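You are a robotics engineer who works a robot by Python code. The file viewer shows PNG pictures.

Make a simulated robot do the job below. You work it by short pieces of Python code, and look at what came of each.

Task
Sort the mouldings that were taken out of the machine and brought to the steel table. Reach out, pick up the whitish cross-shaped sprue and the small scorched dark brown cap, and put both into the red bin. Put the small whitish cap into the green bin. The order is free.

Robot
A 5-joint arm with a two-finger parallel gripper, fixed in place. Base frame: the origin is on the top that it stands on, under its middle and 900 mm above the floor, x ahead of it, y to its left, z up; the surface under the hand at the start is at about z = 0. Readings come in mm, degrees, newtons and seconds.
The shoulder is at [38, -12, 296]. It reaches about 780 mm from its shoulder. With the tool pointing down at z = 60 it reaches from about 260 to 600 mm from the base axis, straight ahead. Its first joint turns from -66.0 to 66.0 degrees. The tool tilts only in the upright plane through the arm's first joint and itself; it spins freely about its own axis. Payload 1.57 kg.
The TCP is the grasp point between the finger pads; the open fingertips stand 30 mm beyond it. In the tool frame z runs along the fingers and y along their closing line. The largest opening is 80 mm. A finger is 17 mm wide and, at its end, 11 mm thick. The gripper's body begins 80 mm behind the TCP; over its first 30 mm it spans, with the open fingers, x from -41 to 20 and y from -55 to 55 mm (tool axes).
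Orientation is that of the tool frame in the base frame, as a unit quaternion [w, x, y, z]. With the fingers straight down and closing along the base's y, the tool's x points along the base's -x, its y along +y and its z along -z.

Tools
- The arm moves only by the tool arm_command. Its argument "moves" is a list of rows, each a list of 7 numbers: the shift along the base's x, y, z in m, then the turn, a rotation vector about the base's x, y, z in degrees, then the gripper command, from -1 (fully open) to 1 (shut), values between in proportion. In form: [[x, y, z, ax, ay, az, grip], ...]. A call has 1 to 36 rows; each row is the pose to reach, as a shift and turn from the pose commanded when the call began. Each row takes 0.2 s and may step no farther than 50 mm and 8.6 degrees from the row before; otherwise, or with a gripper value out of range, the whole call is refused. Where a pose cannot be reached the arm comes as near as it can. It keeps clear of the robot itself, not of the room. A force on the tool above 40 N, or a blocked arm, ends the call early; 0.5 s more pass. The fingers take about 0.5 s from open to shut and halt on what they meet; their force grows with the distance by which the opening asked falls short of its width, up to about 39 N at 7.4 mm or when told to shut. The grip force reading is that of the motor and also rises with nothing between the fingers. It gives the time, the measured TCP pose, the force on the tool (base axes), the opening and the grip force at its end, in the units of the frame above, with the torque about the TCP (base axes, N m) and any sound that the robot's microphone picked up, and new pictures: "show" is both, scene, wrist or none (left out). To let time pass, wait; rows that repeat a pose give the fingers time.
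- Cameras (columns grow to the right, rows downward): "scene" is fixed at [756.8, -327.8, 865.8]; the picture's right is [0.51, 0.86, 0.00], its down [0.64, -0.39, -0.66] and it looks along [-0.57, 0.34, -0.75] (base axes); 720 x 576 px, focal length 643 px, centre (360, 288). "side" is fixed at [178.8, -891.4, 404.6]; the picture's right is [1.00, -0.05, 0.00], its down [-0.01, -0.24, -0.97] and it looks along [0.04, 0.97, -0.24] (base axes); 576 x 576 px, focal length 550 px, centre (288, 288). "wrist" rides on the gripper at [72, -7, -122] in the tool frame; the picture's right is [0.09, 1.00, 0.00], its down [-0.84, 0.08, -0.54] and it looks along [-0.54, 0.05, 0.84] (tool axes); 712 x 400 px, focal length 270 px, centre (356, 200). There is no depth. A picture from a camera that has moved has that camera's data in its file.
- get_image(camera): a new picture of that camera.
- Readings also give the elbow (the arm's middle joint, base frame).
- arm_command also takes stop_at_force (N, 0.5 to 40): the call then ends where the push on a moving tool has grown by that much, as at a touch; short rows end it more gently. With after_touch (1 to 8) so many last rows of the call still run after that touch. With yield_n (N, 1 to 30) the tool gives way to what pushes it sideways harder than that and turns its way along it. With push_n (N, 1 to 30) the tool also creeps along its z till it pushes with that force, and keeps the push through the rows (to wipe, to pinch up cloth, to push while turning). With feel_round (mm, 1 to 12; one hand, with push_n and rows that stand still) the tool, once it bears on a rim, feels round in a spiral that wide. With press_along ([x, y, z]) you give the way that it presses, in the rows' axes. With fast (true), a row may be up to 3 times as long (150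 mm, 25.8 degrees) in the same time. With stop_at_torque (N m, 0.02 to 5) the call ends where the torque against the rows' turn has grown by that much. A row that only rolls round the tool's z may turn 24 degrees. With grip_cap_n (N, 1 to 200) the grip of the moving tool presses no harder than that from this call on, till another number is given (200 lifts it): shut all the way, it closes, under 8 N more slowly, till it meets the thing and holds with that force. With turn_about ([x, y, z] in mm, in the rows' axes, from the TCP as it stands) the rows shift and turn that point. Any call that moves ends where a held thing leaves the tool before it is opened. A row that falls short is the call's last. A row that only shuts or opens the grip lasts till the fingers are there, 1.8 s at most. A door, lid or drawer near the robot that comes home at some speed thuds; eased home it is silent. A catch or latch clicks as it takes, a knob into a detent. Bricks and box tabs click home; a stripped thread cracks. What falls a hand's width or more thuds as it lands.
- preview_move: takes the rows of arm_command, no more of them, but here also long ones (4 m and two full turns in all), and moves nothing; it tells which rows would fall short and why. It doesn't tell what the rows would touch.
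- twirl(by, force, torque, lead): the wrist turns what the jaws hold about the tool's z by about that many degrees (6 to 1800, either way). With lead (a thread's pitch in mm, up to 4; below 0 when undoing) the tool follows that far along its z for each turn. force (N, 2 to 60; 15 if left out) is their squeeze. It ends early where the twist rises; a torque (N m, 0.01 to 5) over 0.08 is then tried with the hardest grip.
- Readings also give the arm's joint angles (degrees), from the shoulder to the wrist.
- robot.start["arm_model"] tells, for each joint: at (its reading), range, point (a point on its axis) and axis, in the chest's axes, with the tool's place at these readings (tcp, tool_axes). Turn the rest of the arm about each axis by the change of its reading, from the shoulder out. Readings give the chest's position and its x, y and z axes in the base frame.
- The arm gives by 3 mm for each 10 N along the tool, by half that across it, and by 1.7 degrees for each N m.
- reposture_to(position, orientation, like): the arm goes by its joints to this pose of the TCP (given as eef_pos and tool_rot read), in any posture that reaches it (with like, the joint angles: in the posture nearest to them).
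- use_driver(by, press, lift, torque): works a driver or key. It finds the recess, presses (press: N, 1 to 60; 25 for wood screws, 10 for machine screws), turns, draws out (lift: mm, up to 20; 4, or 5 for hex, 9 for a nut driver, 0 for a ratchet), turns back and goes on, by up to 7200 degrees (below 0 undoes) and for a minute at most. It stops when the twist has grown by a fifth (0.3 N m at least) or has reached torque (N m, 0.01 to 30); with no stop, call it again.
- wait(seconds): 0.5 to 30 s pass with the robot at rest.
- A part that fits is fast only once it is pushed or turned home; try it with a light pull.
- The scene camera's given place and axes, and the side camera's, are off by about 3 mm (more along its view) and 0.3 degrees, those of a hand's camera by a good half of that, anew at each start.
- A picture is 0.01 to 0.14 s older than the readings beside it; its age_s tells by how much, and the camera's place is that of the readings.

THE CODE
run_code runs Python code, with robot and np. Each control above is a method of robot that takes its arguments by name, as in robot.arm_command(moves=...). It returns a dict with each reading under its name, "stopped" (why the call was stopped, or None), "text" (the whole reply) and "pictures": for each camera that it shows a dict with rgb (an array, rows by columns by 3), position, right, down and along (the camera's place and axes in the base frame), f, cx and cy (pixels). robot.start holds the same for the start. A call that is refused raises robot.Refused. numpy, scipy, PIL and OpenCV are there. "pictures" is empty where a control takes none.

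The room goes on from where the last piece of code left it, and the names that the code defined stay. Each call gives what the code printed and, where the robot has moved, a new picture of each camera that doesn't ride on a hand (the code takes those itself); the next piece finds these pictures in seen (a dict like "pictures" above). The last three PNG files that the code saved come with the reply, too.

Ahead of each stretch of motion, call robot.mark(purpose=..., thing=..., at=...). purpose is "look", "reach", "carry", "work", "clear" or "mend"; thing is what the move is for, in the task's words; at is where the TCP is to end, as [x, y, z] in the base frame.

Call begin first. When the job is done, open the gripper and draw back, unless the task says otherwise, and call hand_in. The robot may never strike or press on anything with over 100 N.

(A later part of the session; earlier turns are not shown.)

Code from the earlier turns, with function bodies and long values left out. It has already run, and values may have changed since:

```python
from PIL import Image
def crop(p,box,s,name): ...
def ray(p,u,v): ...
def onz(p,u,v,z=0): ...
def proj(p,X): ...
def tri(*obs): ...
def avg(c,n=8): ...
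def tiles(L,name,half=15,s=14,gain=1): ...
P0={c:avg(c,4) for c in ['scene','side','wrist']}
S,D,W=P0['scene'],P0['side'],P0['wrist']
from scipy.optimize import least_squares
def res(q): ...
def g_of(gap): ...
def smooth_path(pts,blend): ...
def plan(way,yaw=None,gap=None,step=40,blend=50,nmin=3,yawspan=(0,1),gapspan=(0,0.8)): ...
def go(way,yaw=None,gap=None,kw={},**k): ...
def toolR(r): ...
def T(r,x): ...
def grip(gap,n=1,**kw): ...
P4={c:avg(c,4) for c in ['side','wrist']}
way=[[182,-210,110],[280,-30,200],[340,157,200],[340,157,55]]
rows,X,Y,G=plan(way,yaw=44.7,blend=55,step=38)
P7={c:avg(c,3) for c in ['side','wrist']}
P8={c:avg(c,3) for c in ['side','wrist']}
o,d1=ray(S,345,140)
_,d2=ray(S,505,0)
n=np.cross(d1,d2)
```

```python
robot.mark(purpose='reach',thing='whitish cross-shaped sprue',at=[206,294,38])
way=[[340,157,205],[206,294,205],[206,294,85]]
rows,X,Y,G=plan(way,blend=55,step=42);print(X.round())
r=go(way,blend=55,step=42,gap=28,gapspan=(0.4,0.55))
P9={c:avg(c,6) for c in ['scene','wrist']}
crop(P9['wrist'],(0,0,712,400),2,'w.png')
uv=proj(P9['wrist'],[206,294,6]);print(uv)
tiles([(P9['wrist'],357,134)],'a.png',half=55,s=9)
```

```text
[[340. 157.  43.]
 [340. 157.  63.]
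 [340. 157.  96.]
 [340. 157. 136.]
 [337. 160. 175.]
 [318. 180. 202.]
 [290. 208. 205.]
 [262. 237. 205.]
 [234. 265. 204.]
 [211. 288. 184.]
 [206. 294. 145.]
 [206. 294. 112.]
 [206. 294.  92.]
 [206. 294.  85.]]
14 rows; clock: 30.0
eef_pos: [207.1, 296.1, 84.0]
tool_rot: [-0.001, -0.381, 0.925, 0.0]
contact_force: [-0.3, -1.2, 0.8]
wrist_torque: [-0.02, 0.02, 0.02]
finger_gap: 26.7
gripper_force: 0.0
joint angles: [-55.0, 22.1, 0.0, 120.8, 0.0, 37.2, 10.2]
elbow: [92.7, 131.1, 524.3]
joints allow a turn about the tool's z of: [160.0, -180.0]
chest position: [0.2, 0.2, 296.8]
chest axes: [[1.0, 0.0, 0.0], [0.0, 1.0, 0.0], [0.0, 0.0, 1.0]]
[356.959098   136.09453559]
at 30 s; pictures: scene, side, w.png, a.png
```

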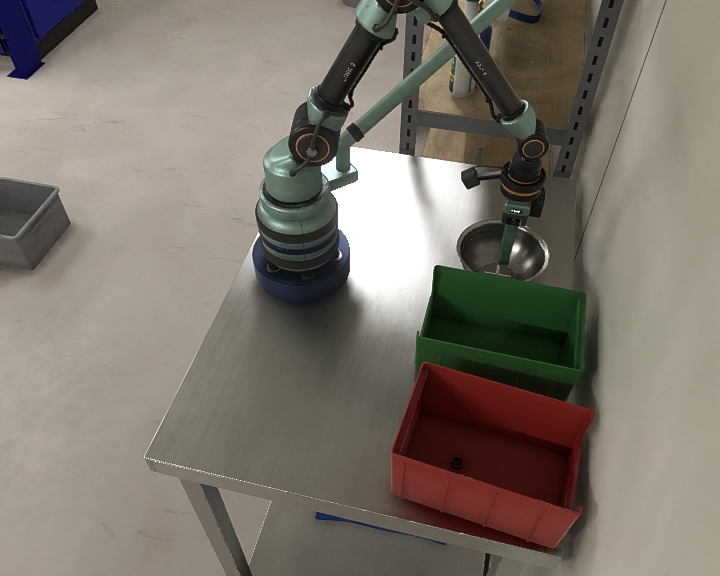

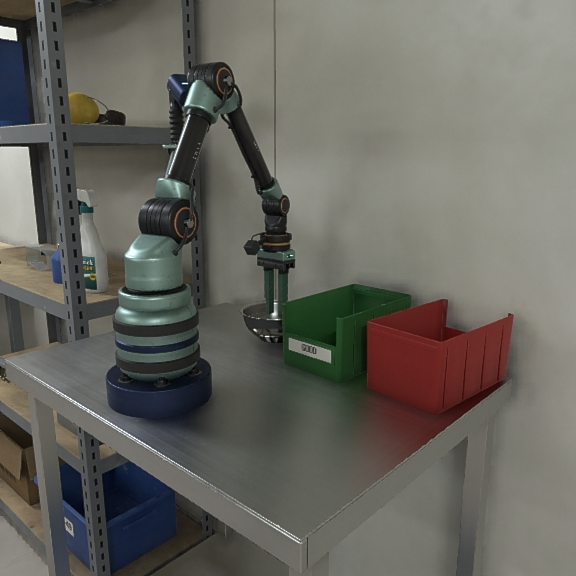

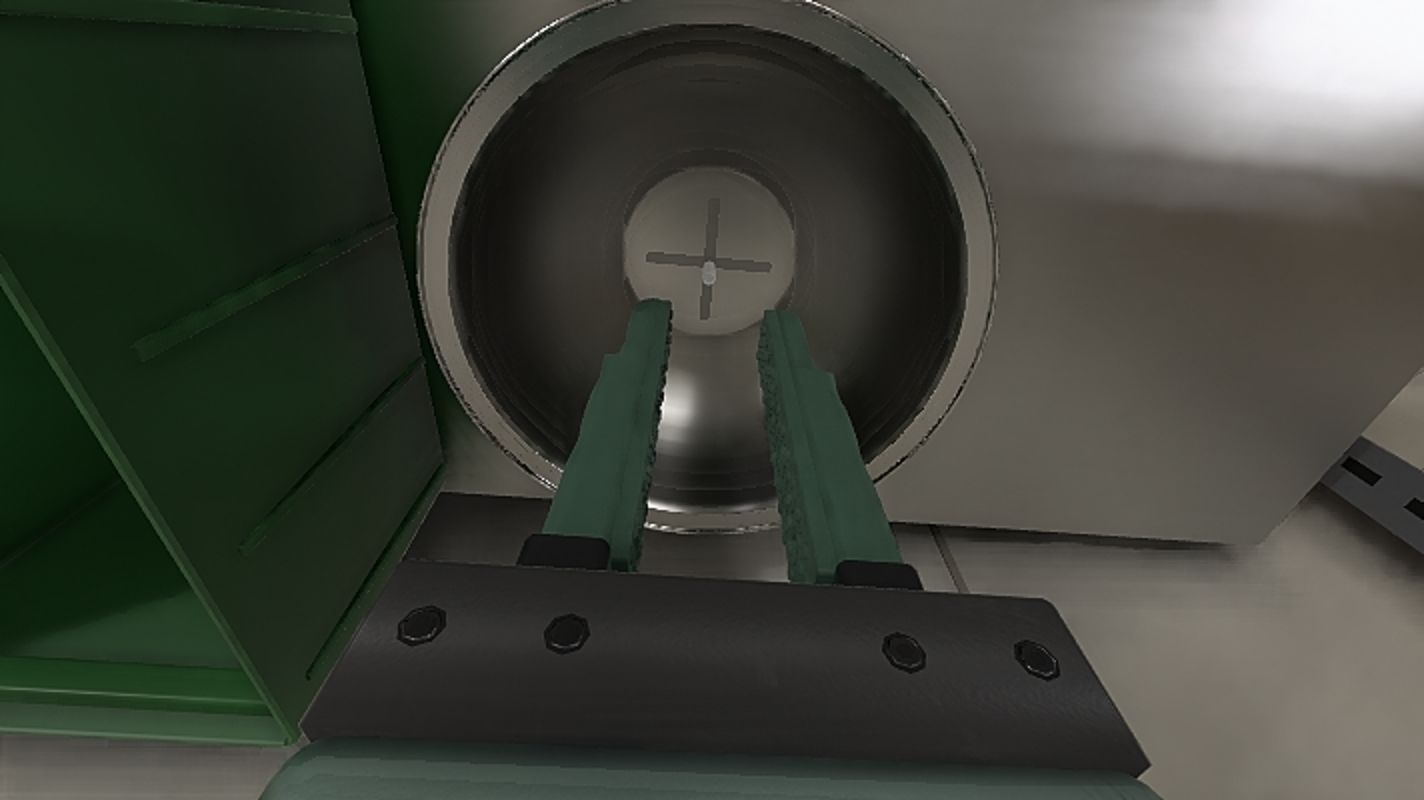

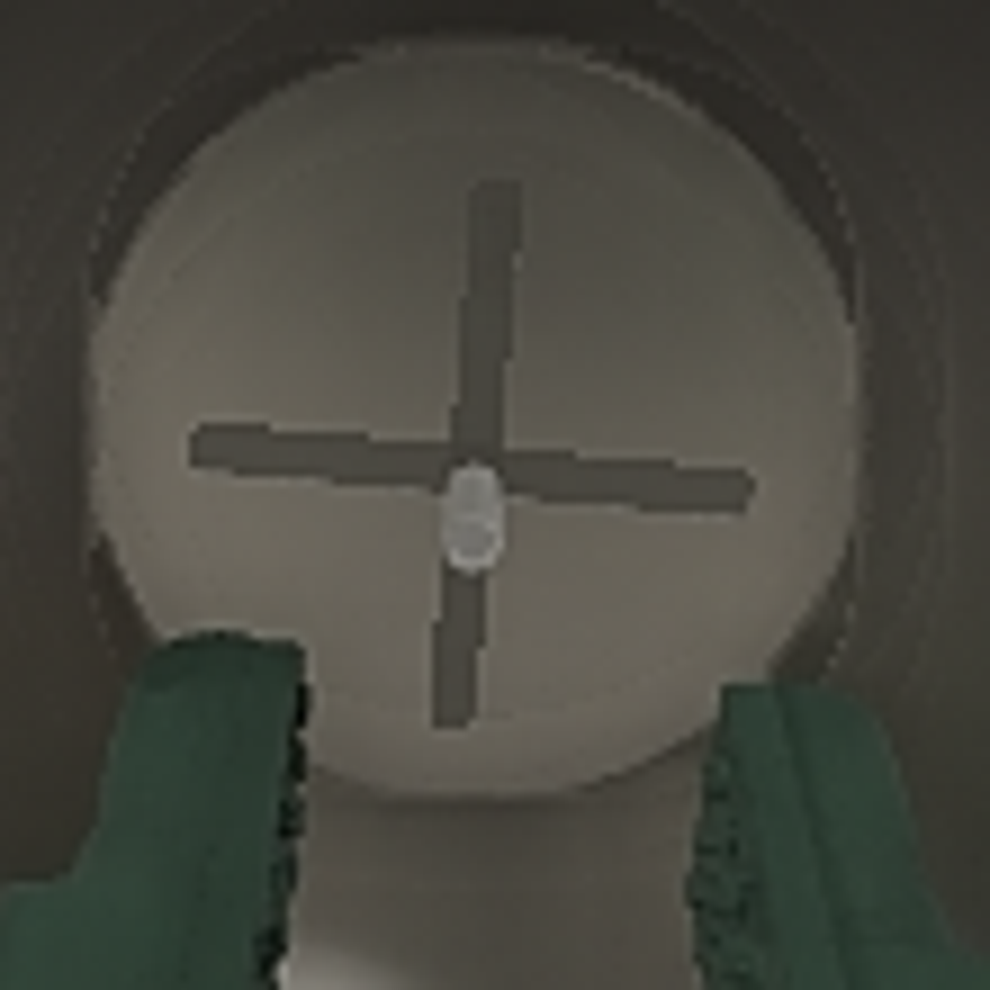

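```python
W9=P9['wrist']
w=lambda u,v:(302+u/9-0.8,79+v/9-0.3)
print('centre',tri((W9,*w(476,468)),(S,497.2,274.1)))
print('top',tri((W9,*w(472,542)),(S,498.2,265.6)))
for z in [2,4,6,8]: print(z,onz(W9,*w(476,468),z).round(1),[onz(W9,*w(*e),z).round(1)[:2] for e in [(192,445),(754,492),(497,180),(453,728)]])
for z in [14,18,20,22,26]: print('top',z,onz(W9,*w(472,542),z).round(1))
c=onz(W9,*w(476,468),4); b=proj(S,c)
for z in [4,14,18,22,26]: print(z,((proj(S,[c[0],c[1],z])-b)*24+[462,458]).round())
print('far arm',((proj(S,onz(W9,*w(754,492),4))-b)*24+[462,458]).round())
# bowl rim in wrist picture
rimW=[(417,260),(430,180),(480,90),(560,22),(850,20),(930,85),(980,170),(999,260),(980,360),(930,440),(720,534),(500,448),(440,360)]
for z in [60,63,66]:
    Q=np.array([onz(W9,u/2-0.8,v/2,z)[:2] for u,v in rimW]);f=least_squares(lambda q:np.linalg.norm(Q-q[:2],axis=1)-q[2],[207,293,80]);print(z,f.x.round(1))
```

```text
centre (array([206.5, 291.7,   3.2]), [1.8, 1.8])
top (array([205.5, 290.3,  25.6]), [1.7, 1.7])
2 [205.8 290.4   2. ] [array([223.2, 273.2]), array([188.8, 307.4]), array([189.2, 273.3]), array([223.1, 307.5])]
4 [205.4 289.9   4. ] [array([222.6, 272.9]), array([188.5, 306.7]), array([189., 273.]), array([222.5, 306.9])]
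6 [205.  289.4   6. ] [array([222. , 272.6]), array([188.2, 306.1]), array([188.7, 272.7]), array([221.9, 306.2])]
8 [204.5 288.9   8. ] [array([221.3, 272.2]), array([188. , 305.4]), array([188.4, 272.3]), array([221.3, 305.5])]
top 14 [207.5 291.9  14. ]
top 18 [206.5 290.8  18. ]
top 20 [206.  290.3  20. ]
top 22 [205.5 289.7  22. ]
top 26 [204.6 288.6  26. ]
4 [462. 458.]
14 [483. 368.]
18 [491. 332.]
22 [500. 296.]
26 [508. 259.]
far arm [495. 236.]
60 [208.1 293.4  83.7]
63 [207.2 292.3  82. ]
66 [206.2 291.2  80.3]
at 30 s; pictures: none, as the robot has not moved
```

```python
r=go([[205.4,289.9,38.5]],step=16,kw=dict(stop_at_force=3))
P10={c:avg(c,4) for c in ['scene','wrist']}
tiles([(P10['wrist'],357,163),(P10['scene'],500,255)],'a.png',half=55,s=6,gain=1.4)
```

```text
6 rows; clock: 32.5
eef_pos: [206.2, 289.8, 38.1]
tool_rot: [0.0, -0.381, 0.925, 0.001]
contact_force: [-0.9, 0.6, 1.0]
wrist_torque: [0.01, 0.0, 0.0]
finger_gap: 26.7
gripper_force: 0.0
joint angles: [-54.6, 30.2, 0.0, 121.2, 0.0, 28.7, 9.8]
elbow: [111.9, 153.4, 506.5]
joints allow a turn about the tool's z of: [160.0, -180.0]
chest position: [0.2, 0.2, 296.8]
chest axes: [[1.0, 0.0, 0.0], [0.0, 1.0, 0.0], [0.0, 0.0, 1.0]]
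at 32 s; pictures: scene, side, a.png
```

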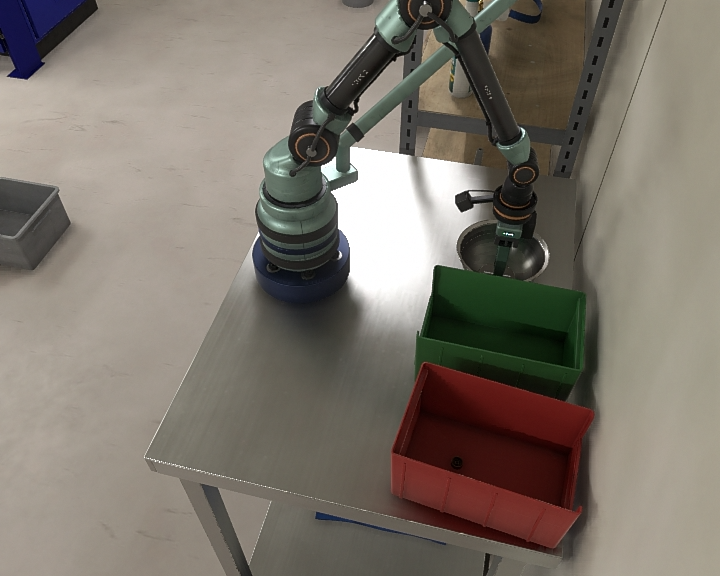

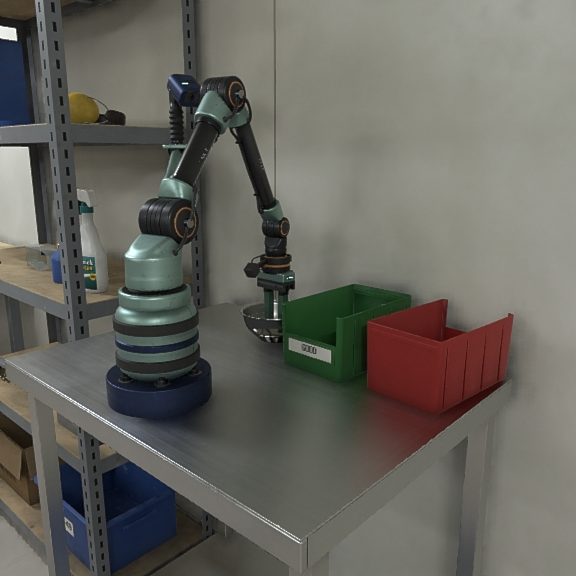

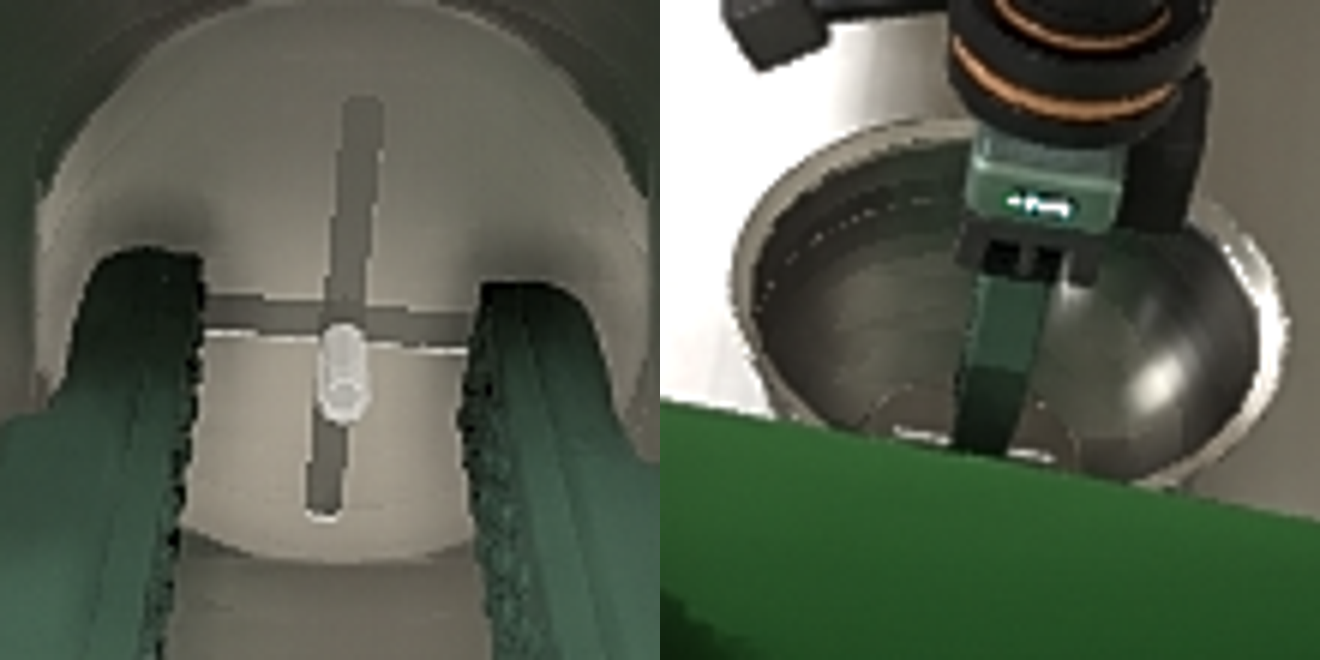

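```python
print(tri((W9,*w(472,542)),(P10['wrist'],302+346/6-0.8,108+401/6-0.3)),tri((W9,*w(476,468)),(P10['wrist'],302+343/6-0.8,108+324/6-0.3)))
r=grip(0,grip_cap_n=14)
P11={c:avg(c,4) for c in ['scene','wrist']}
tiles([(P11['wrist'],357,163),(P11['scene'],500,255)],'a.png',half=55,s=6,gain=1.4)
```

```text
(array([204.9, 289.6,  23.4]), [0.4, 0.4]) (array([204.7, 289.3,   6.5]), [0.2, 0.2])
clock: 34.2
eef_pos: [206.2, 289.8, 38.4]
tool_rot: [0.0, -0.381, 0.925, 0.001]
contact_force: [-1.1, -0.1, 1.4]
mean force: [-0.01, 0.04, 0.33]
wrist_torque: [-0.01, 0.0, 0.02]
finger_gap: 3.9
gripper_force: 15.3
joint angles: [-54.6, 30.2, 0.0, 121.2, 0.0, 28.7, 9.8]
elbow: [111.9, 153.4, 506.5]
joints allow a turn about the tool's z of: [160.0, -180.0]
chest position: [0.2, 0.2, 296.8]
chest axes: [[1.0, 0.0, 0.0], [0.0, 1.0, 0.0], [0.0, 0.0, 1.0]]
at 34 s; pictures: scene, side, a.png
```

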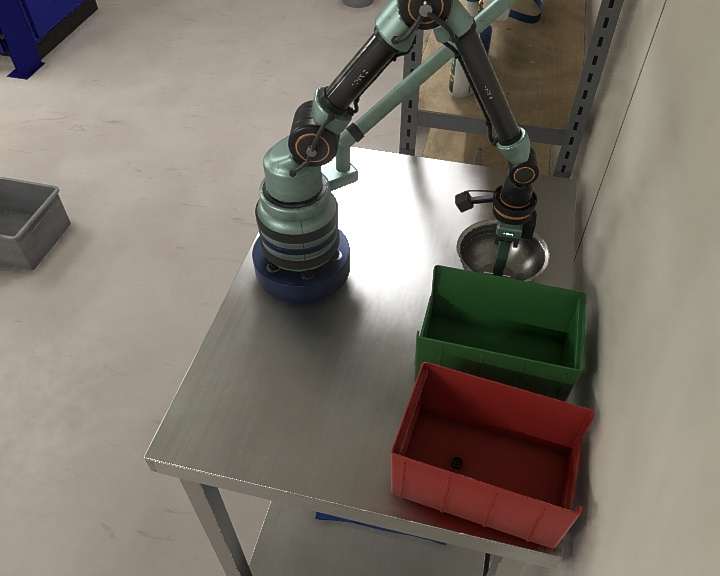

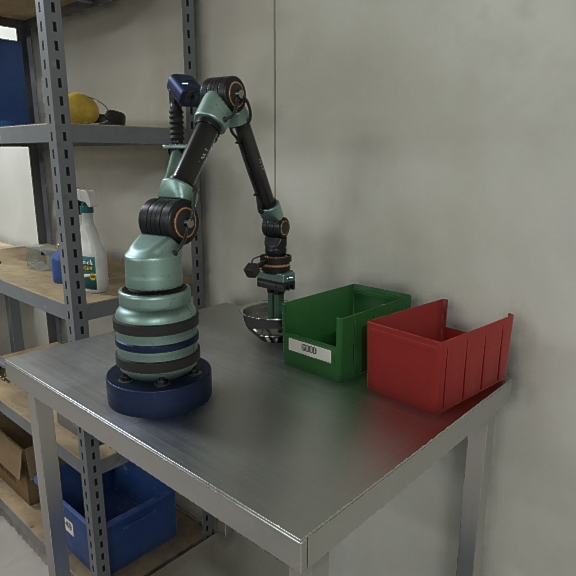

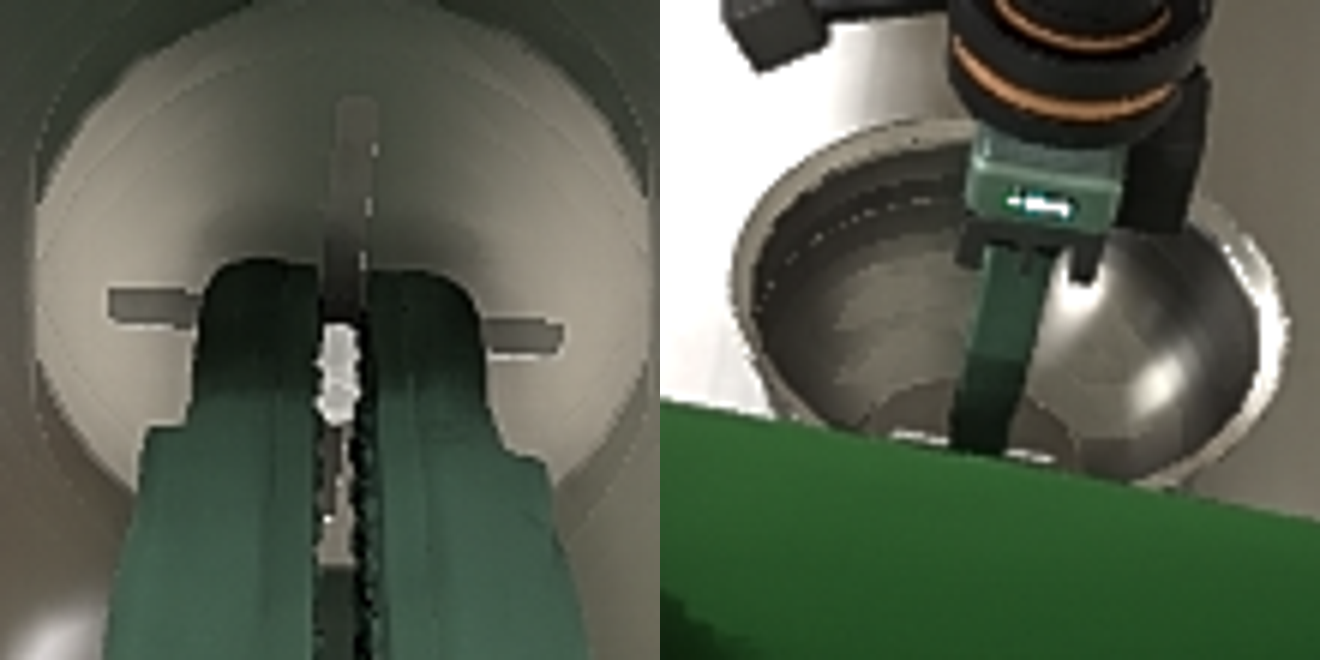

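```python
robot.mark(purpose='carry',thing='whitish cross-shaped sprue',at=[510,42,41])
way=[[205.4,289.9,212],[510,42,212],[510,42,58]]
rows,X,Y,G=plan(way,yaw=38.7,blend=55,step=40);print(X.round())
r=go(way,yaw=38.7,blend=55,step=40,yawspan=(0.2,0.75))
P12={c:avg(c,3) for c in ['scene','wrist']}
crop(P12['wrist'],(0,0,712,400),2,'w.png')
```

```text
[[205. 290.  45.]
 [205. 290.  65.]
 [205. 290.  98.]
 [205. 290. 138.]
 [207. 288. 178.]
 [227. 273. 207.]
 [257. 248. 212.]
 [288. 223. 212.]
 [319. 197. 212.]
 [350. 172. 212.]
 [381. 147. 212.]
 [412. 122. 212.]
 [443.  96. 212.]
 [474.  71. 212.]
 [501.  49. 195.]
 [510.  42. 158.]
 [510.  42. 118.]
 [510.  42.  85.]
 [510.  42.  65.]
 [510.  42.  58.]]
20 rows; clock: 38.7
eef_pos: [510.2, 42.1, 56.4]
tool_rot: [-0.002, -0.33, 0.944, 0.001]
contact_force: [0.0, 0.4, 0.3]
wrist_torque: [-0.05, 0.02, 0.01]
finger_gap: 3.9
gripper_force: 14.7
joint angles: [-4.8, 52.2, 0.0, 75.0, 0.0, 53.1, -33.8]
elbow: [256.6, 21.6, 434.4]
joints allow a turn about the tool's z of: [200.0, -130.0]
chest position: [0.2, 0.2, 296.8]
chest axes: [[1.0, 0.0, 0.0], [0.0, 1.0, 0.0], [0.0, 0.0, 1.0]]
at 39 s; pictures: scene, side, w.png
```

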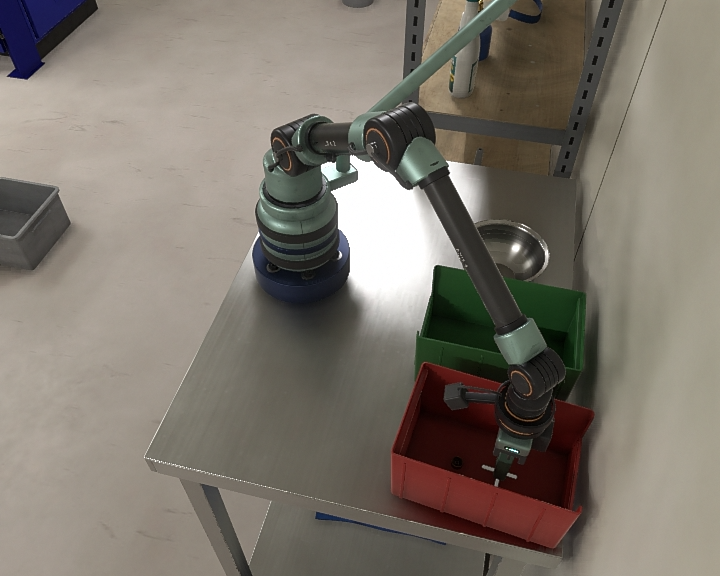

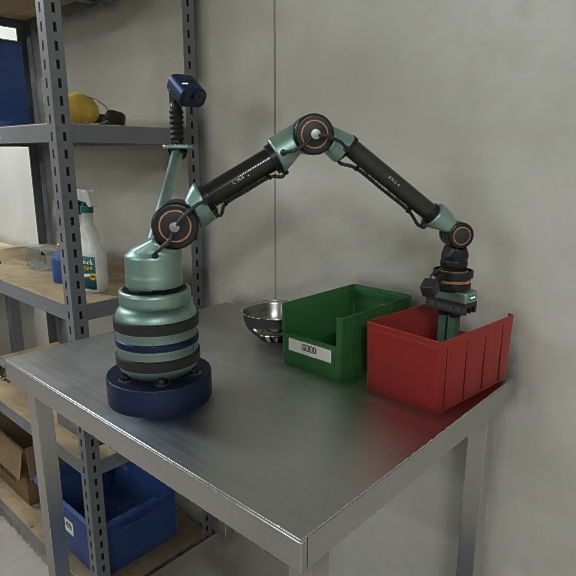

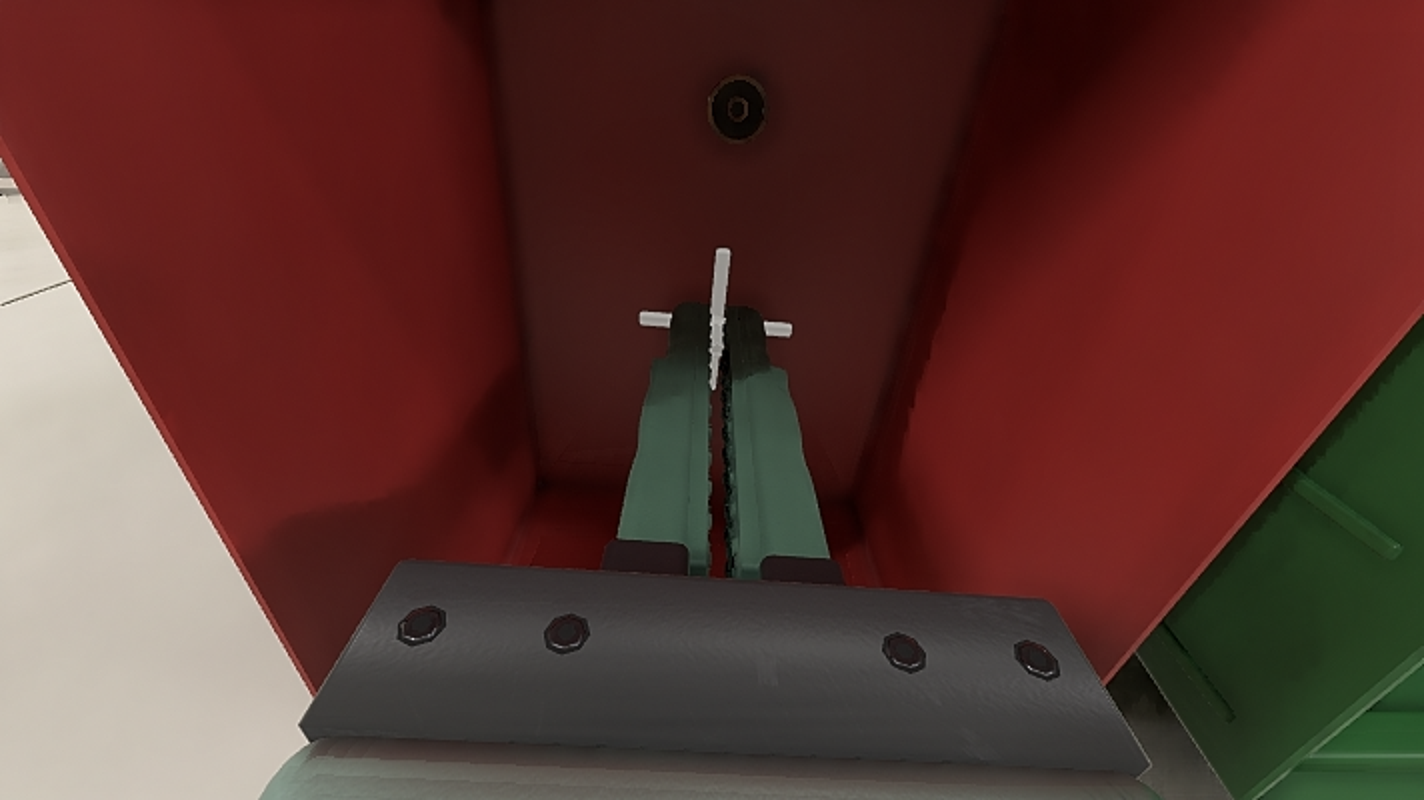

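```python
r=go([[510,42,41.5]],step=10,kw=dict(stop_at_force=3))
robot.mark(purpose='clear',thing='whitish cross-shaped sprue',at=[400,50,300])
r=grip(36)
P13={c:avg(c,3) for c in ['wrist']}
tiles([(P13['wrist'],357,163)],'a.png',half=70,s=6,gain=1.3)
```

```text
3 rows; clock: 39.8
eef_pos: [510.0, 42.4, 41.8]
tool_rot: [-0.002, -0.33, 0.944, 0.0]
contact_force: [0.5, 0.2, 0.3]
wrist_torque: [-0.02, 0.0, -0.02]
finger_gap: 3.9
gripper_force: 15.2
joint angles: [-4.8, 54.2, 0.0, 74.6, 0.0, 51.5, -33.8]
elbow: [263.0, 21.6, 427.2]
joints allow a turn about the tool's z of: [200.0, -130.0]
chest position: [0.2, 0.2, 296.8]
chest axes: [[1.0, 0.0, 0.0], [0.0, 1.0, 0.0], [0.0, 0.0, 1.0]]
clock: 40.3
eef_pos: [510.1, 42.4, 41.7]
tool_rot: [-0.002, -0.33, 0.944, 0.0]
contact_force: [-0.2, 1.1, 1.2]
mean force: [0.12, -0.17, -0.04]
wrist_torque: [0.02, 0.02, -0.01]
finger_gap: 35.7
gripper_force: 0.1
joint angles: [-4.8, 54.2, 0.0, 74.6, 0.0, 51.5, -33.8]
elbow: [261.4, 24.1, 426.2]
joints allow a turn about the tool's z of: [200.0, -130.0]
chest position: [0.2, 0.2, 296.8]
chest axes: [[1.0, 0.0, 0.0], [0.0, 1.0, 0.0], [0.0, 0.0, 1.0]]
at 40 s; pictures: scene, side, a.png
```

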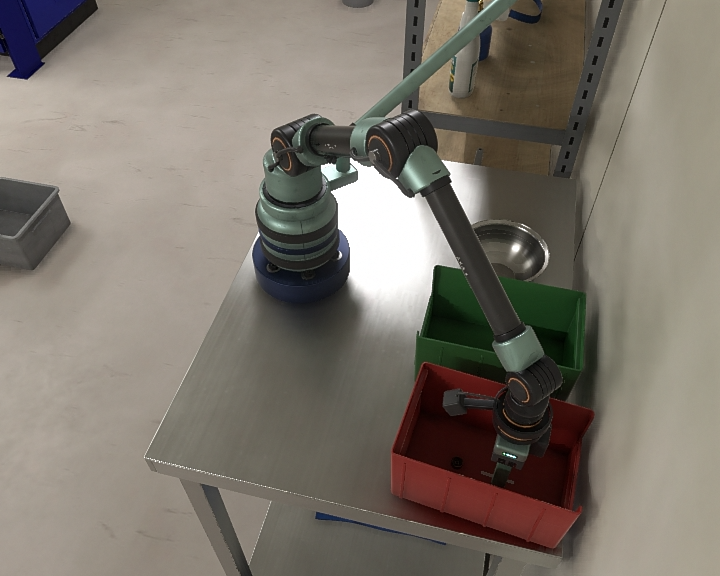

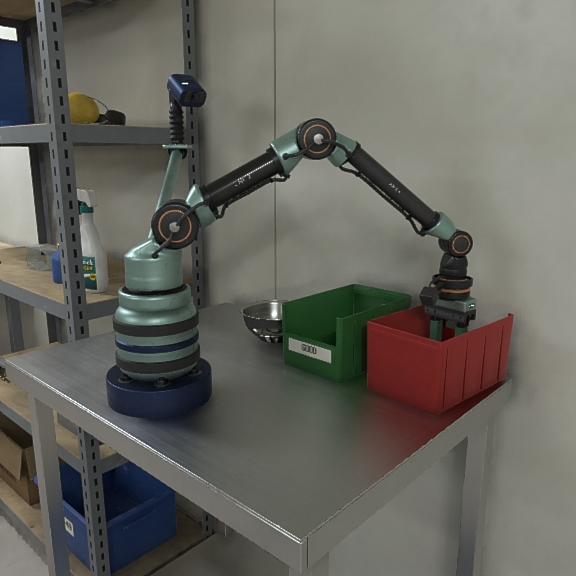

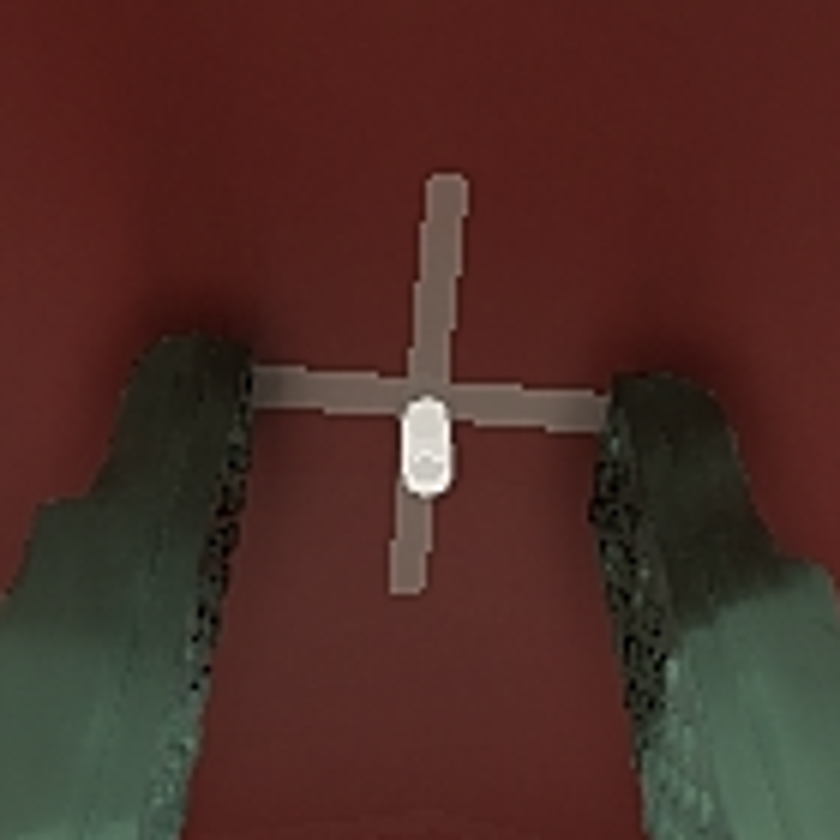

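```python
r=go([[510,42,225],[400,50,300]],gap=80,gapspan=(0.45,0.8),blend=55,step=44)
P14={c:avg(c,3) for c in ['wrist','scene','side']}
crop(P14['wrist'],(0,0,712,400),2,'w.png')
a=np.hstack([P0['side']['rgb'][270:480,220:530],P14['side']['rgb'][270:480,220:530]])
Image.fromarray(a.astype(np.uint8)).resize((1550,525),Image.BICUBIC).save('a.png')
```

```text
11 rows; clock: 43.0
eef_pos: [400.2, 51.5, 296.7]
tool_rot: [-0.001, -0.331, 0.944, 0.001]
contact_force: [0.8, 0.6, 0.9]
wrist_torque: [-0.01, 0.02, -0.01]
finger_gap: 79.7
gripper_force: 0.2
joint angles: [-7.2, 8.7, 0.0, 92.4, 0.0, 78.9, -31.4]
elbow: [96.9, 10.8, 548.0]
joints allow a turn about the tool's z of: [200.0, -140.0]
chest position: [0.2, 0.2, 296.8]
chest axes: [[1.0, 0.0, 0.0], [0.0, 1.0, 0.0], [0.0, 0.0, 1.0]]
at 43 s; pictures: scene, side, w.png, a.png
```

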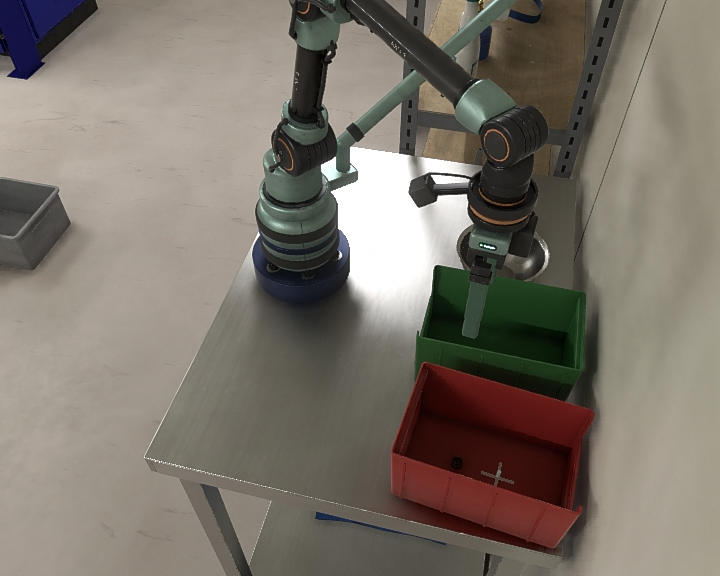

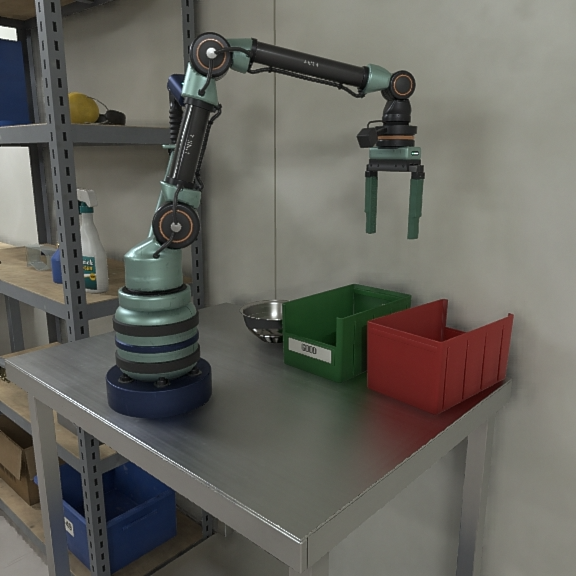

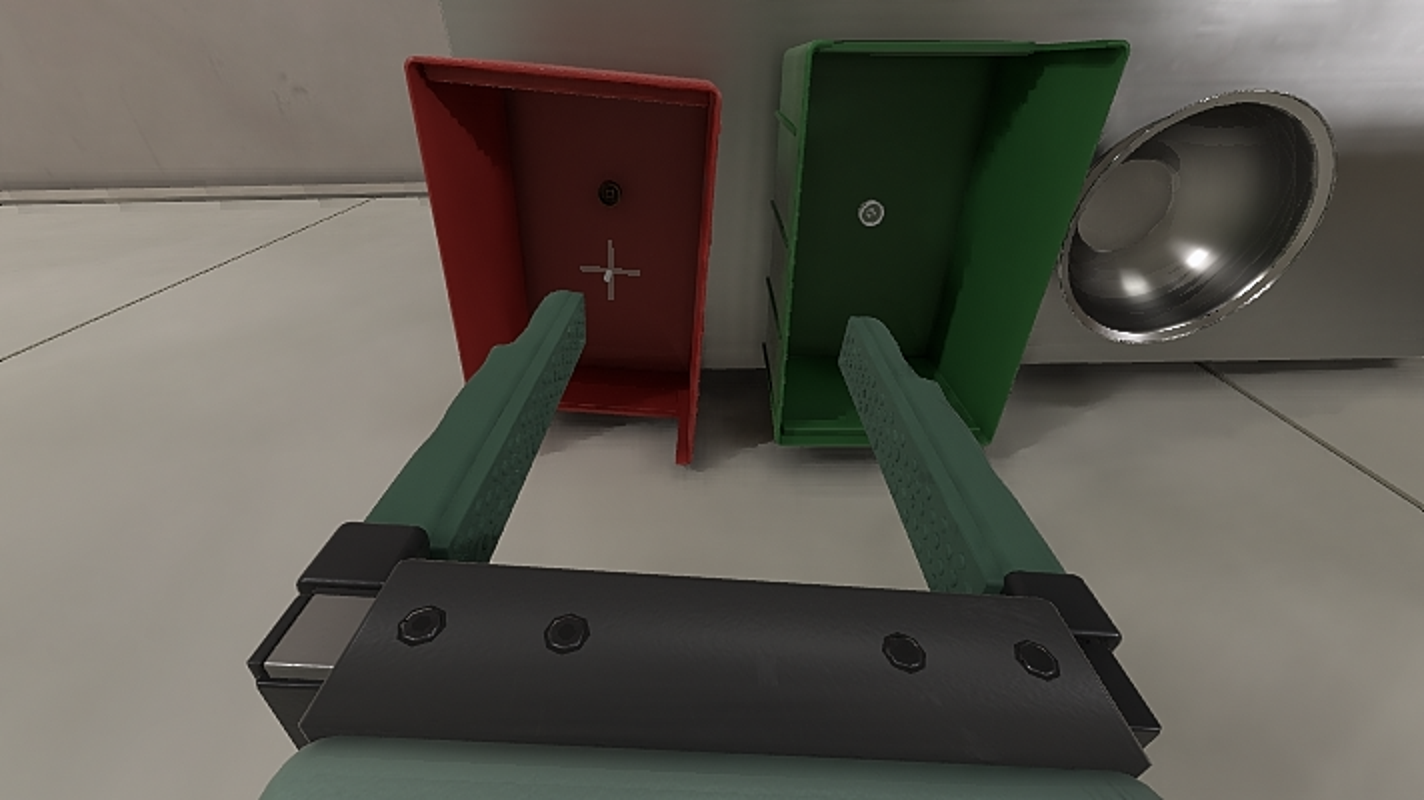

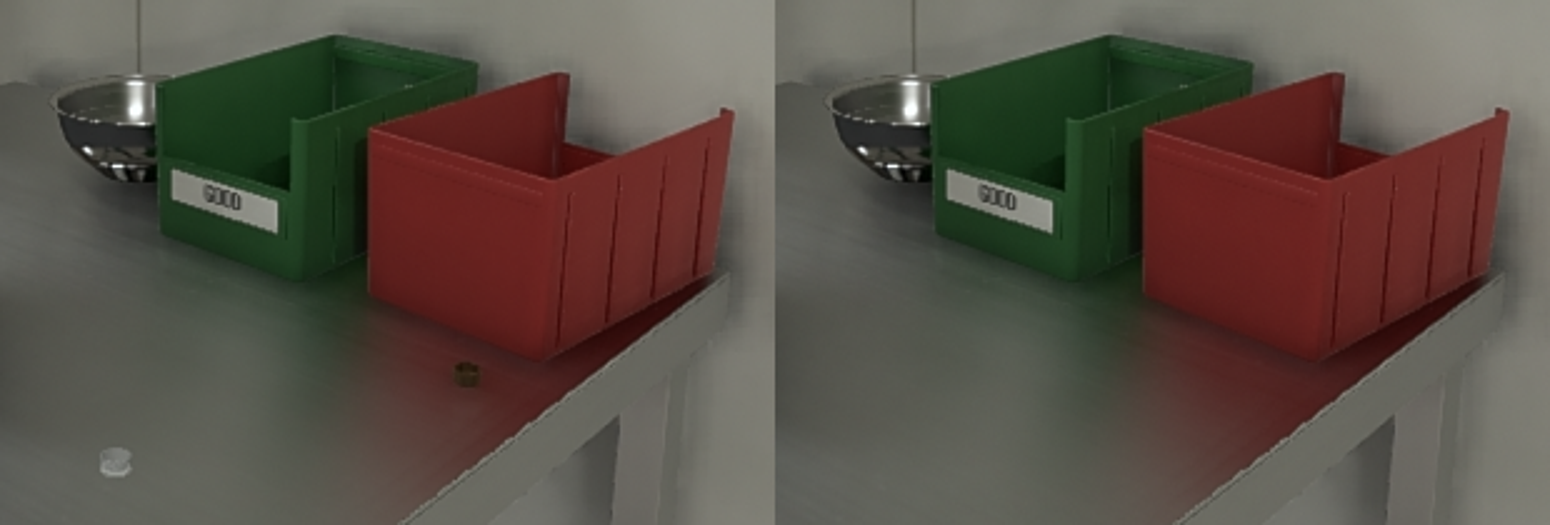

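Request:
hand_in()

```text
Handed in.
```

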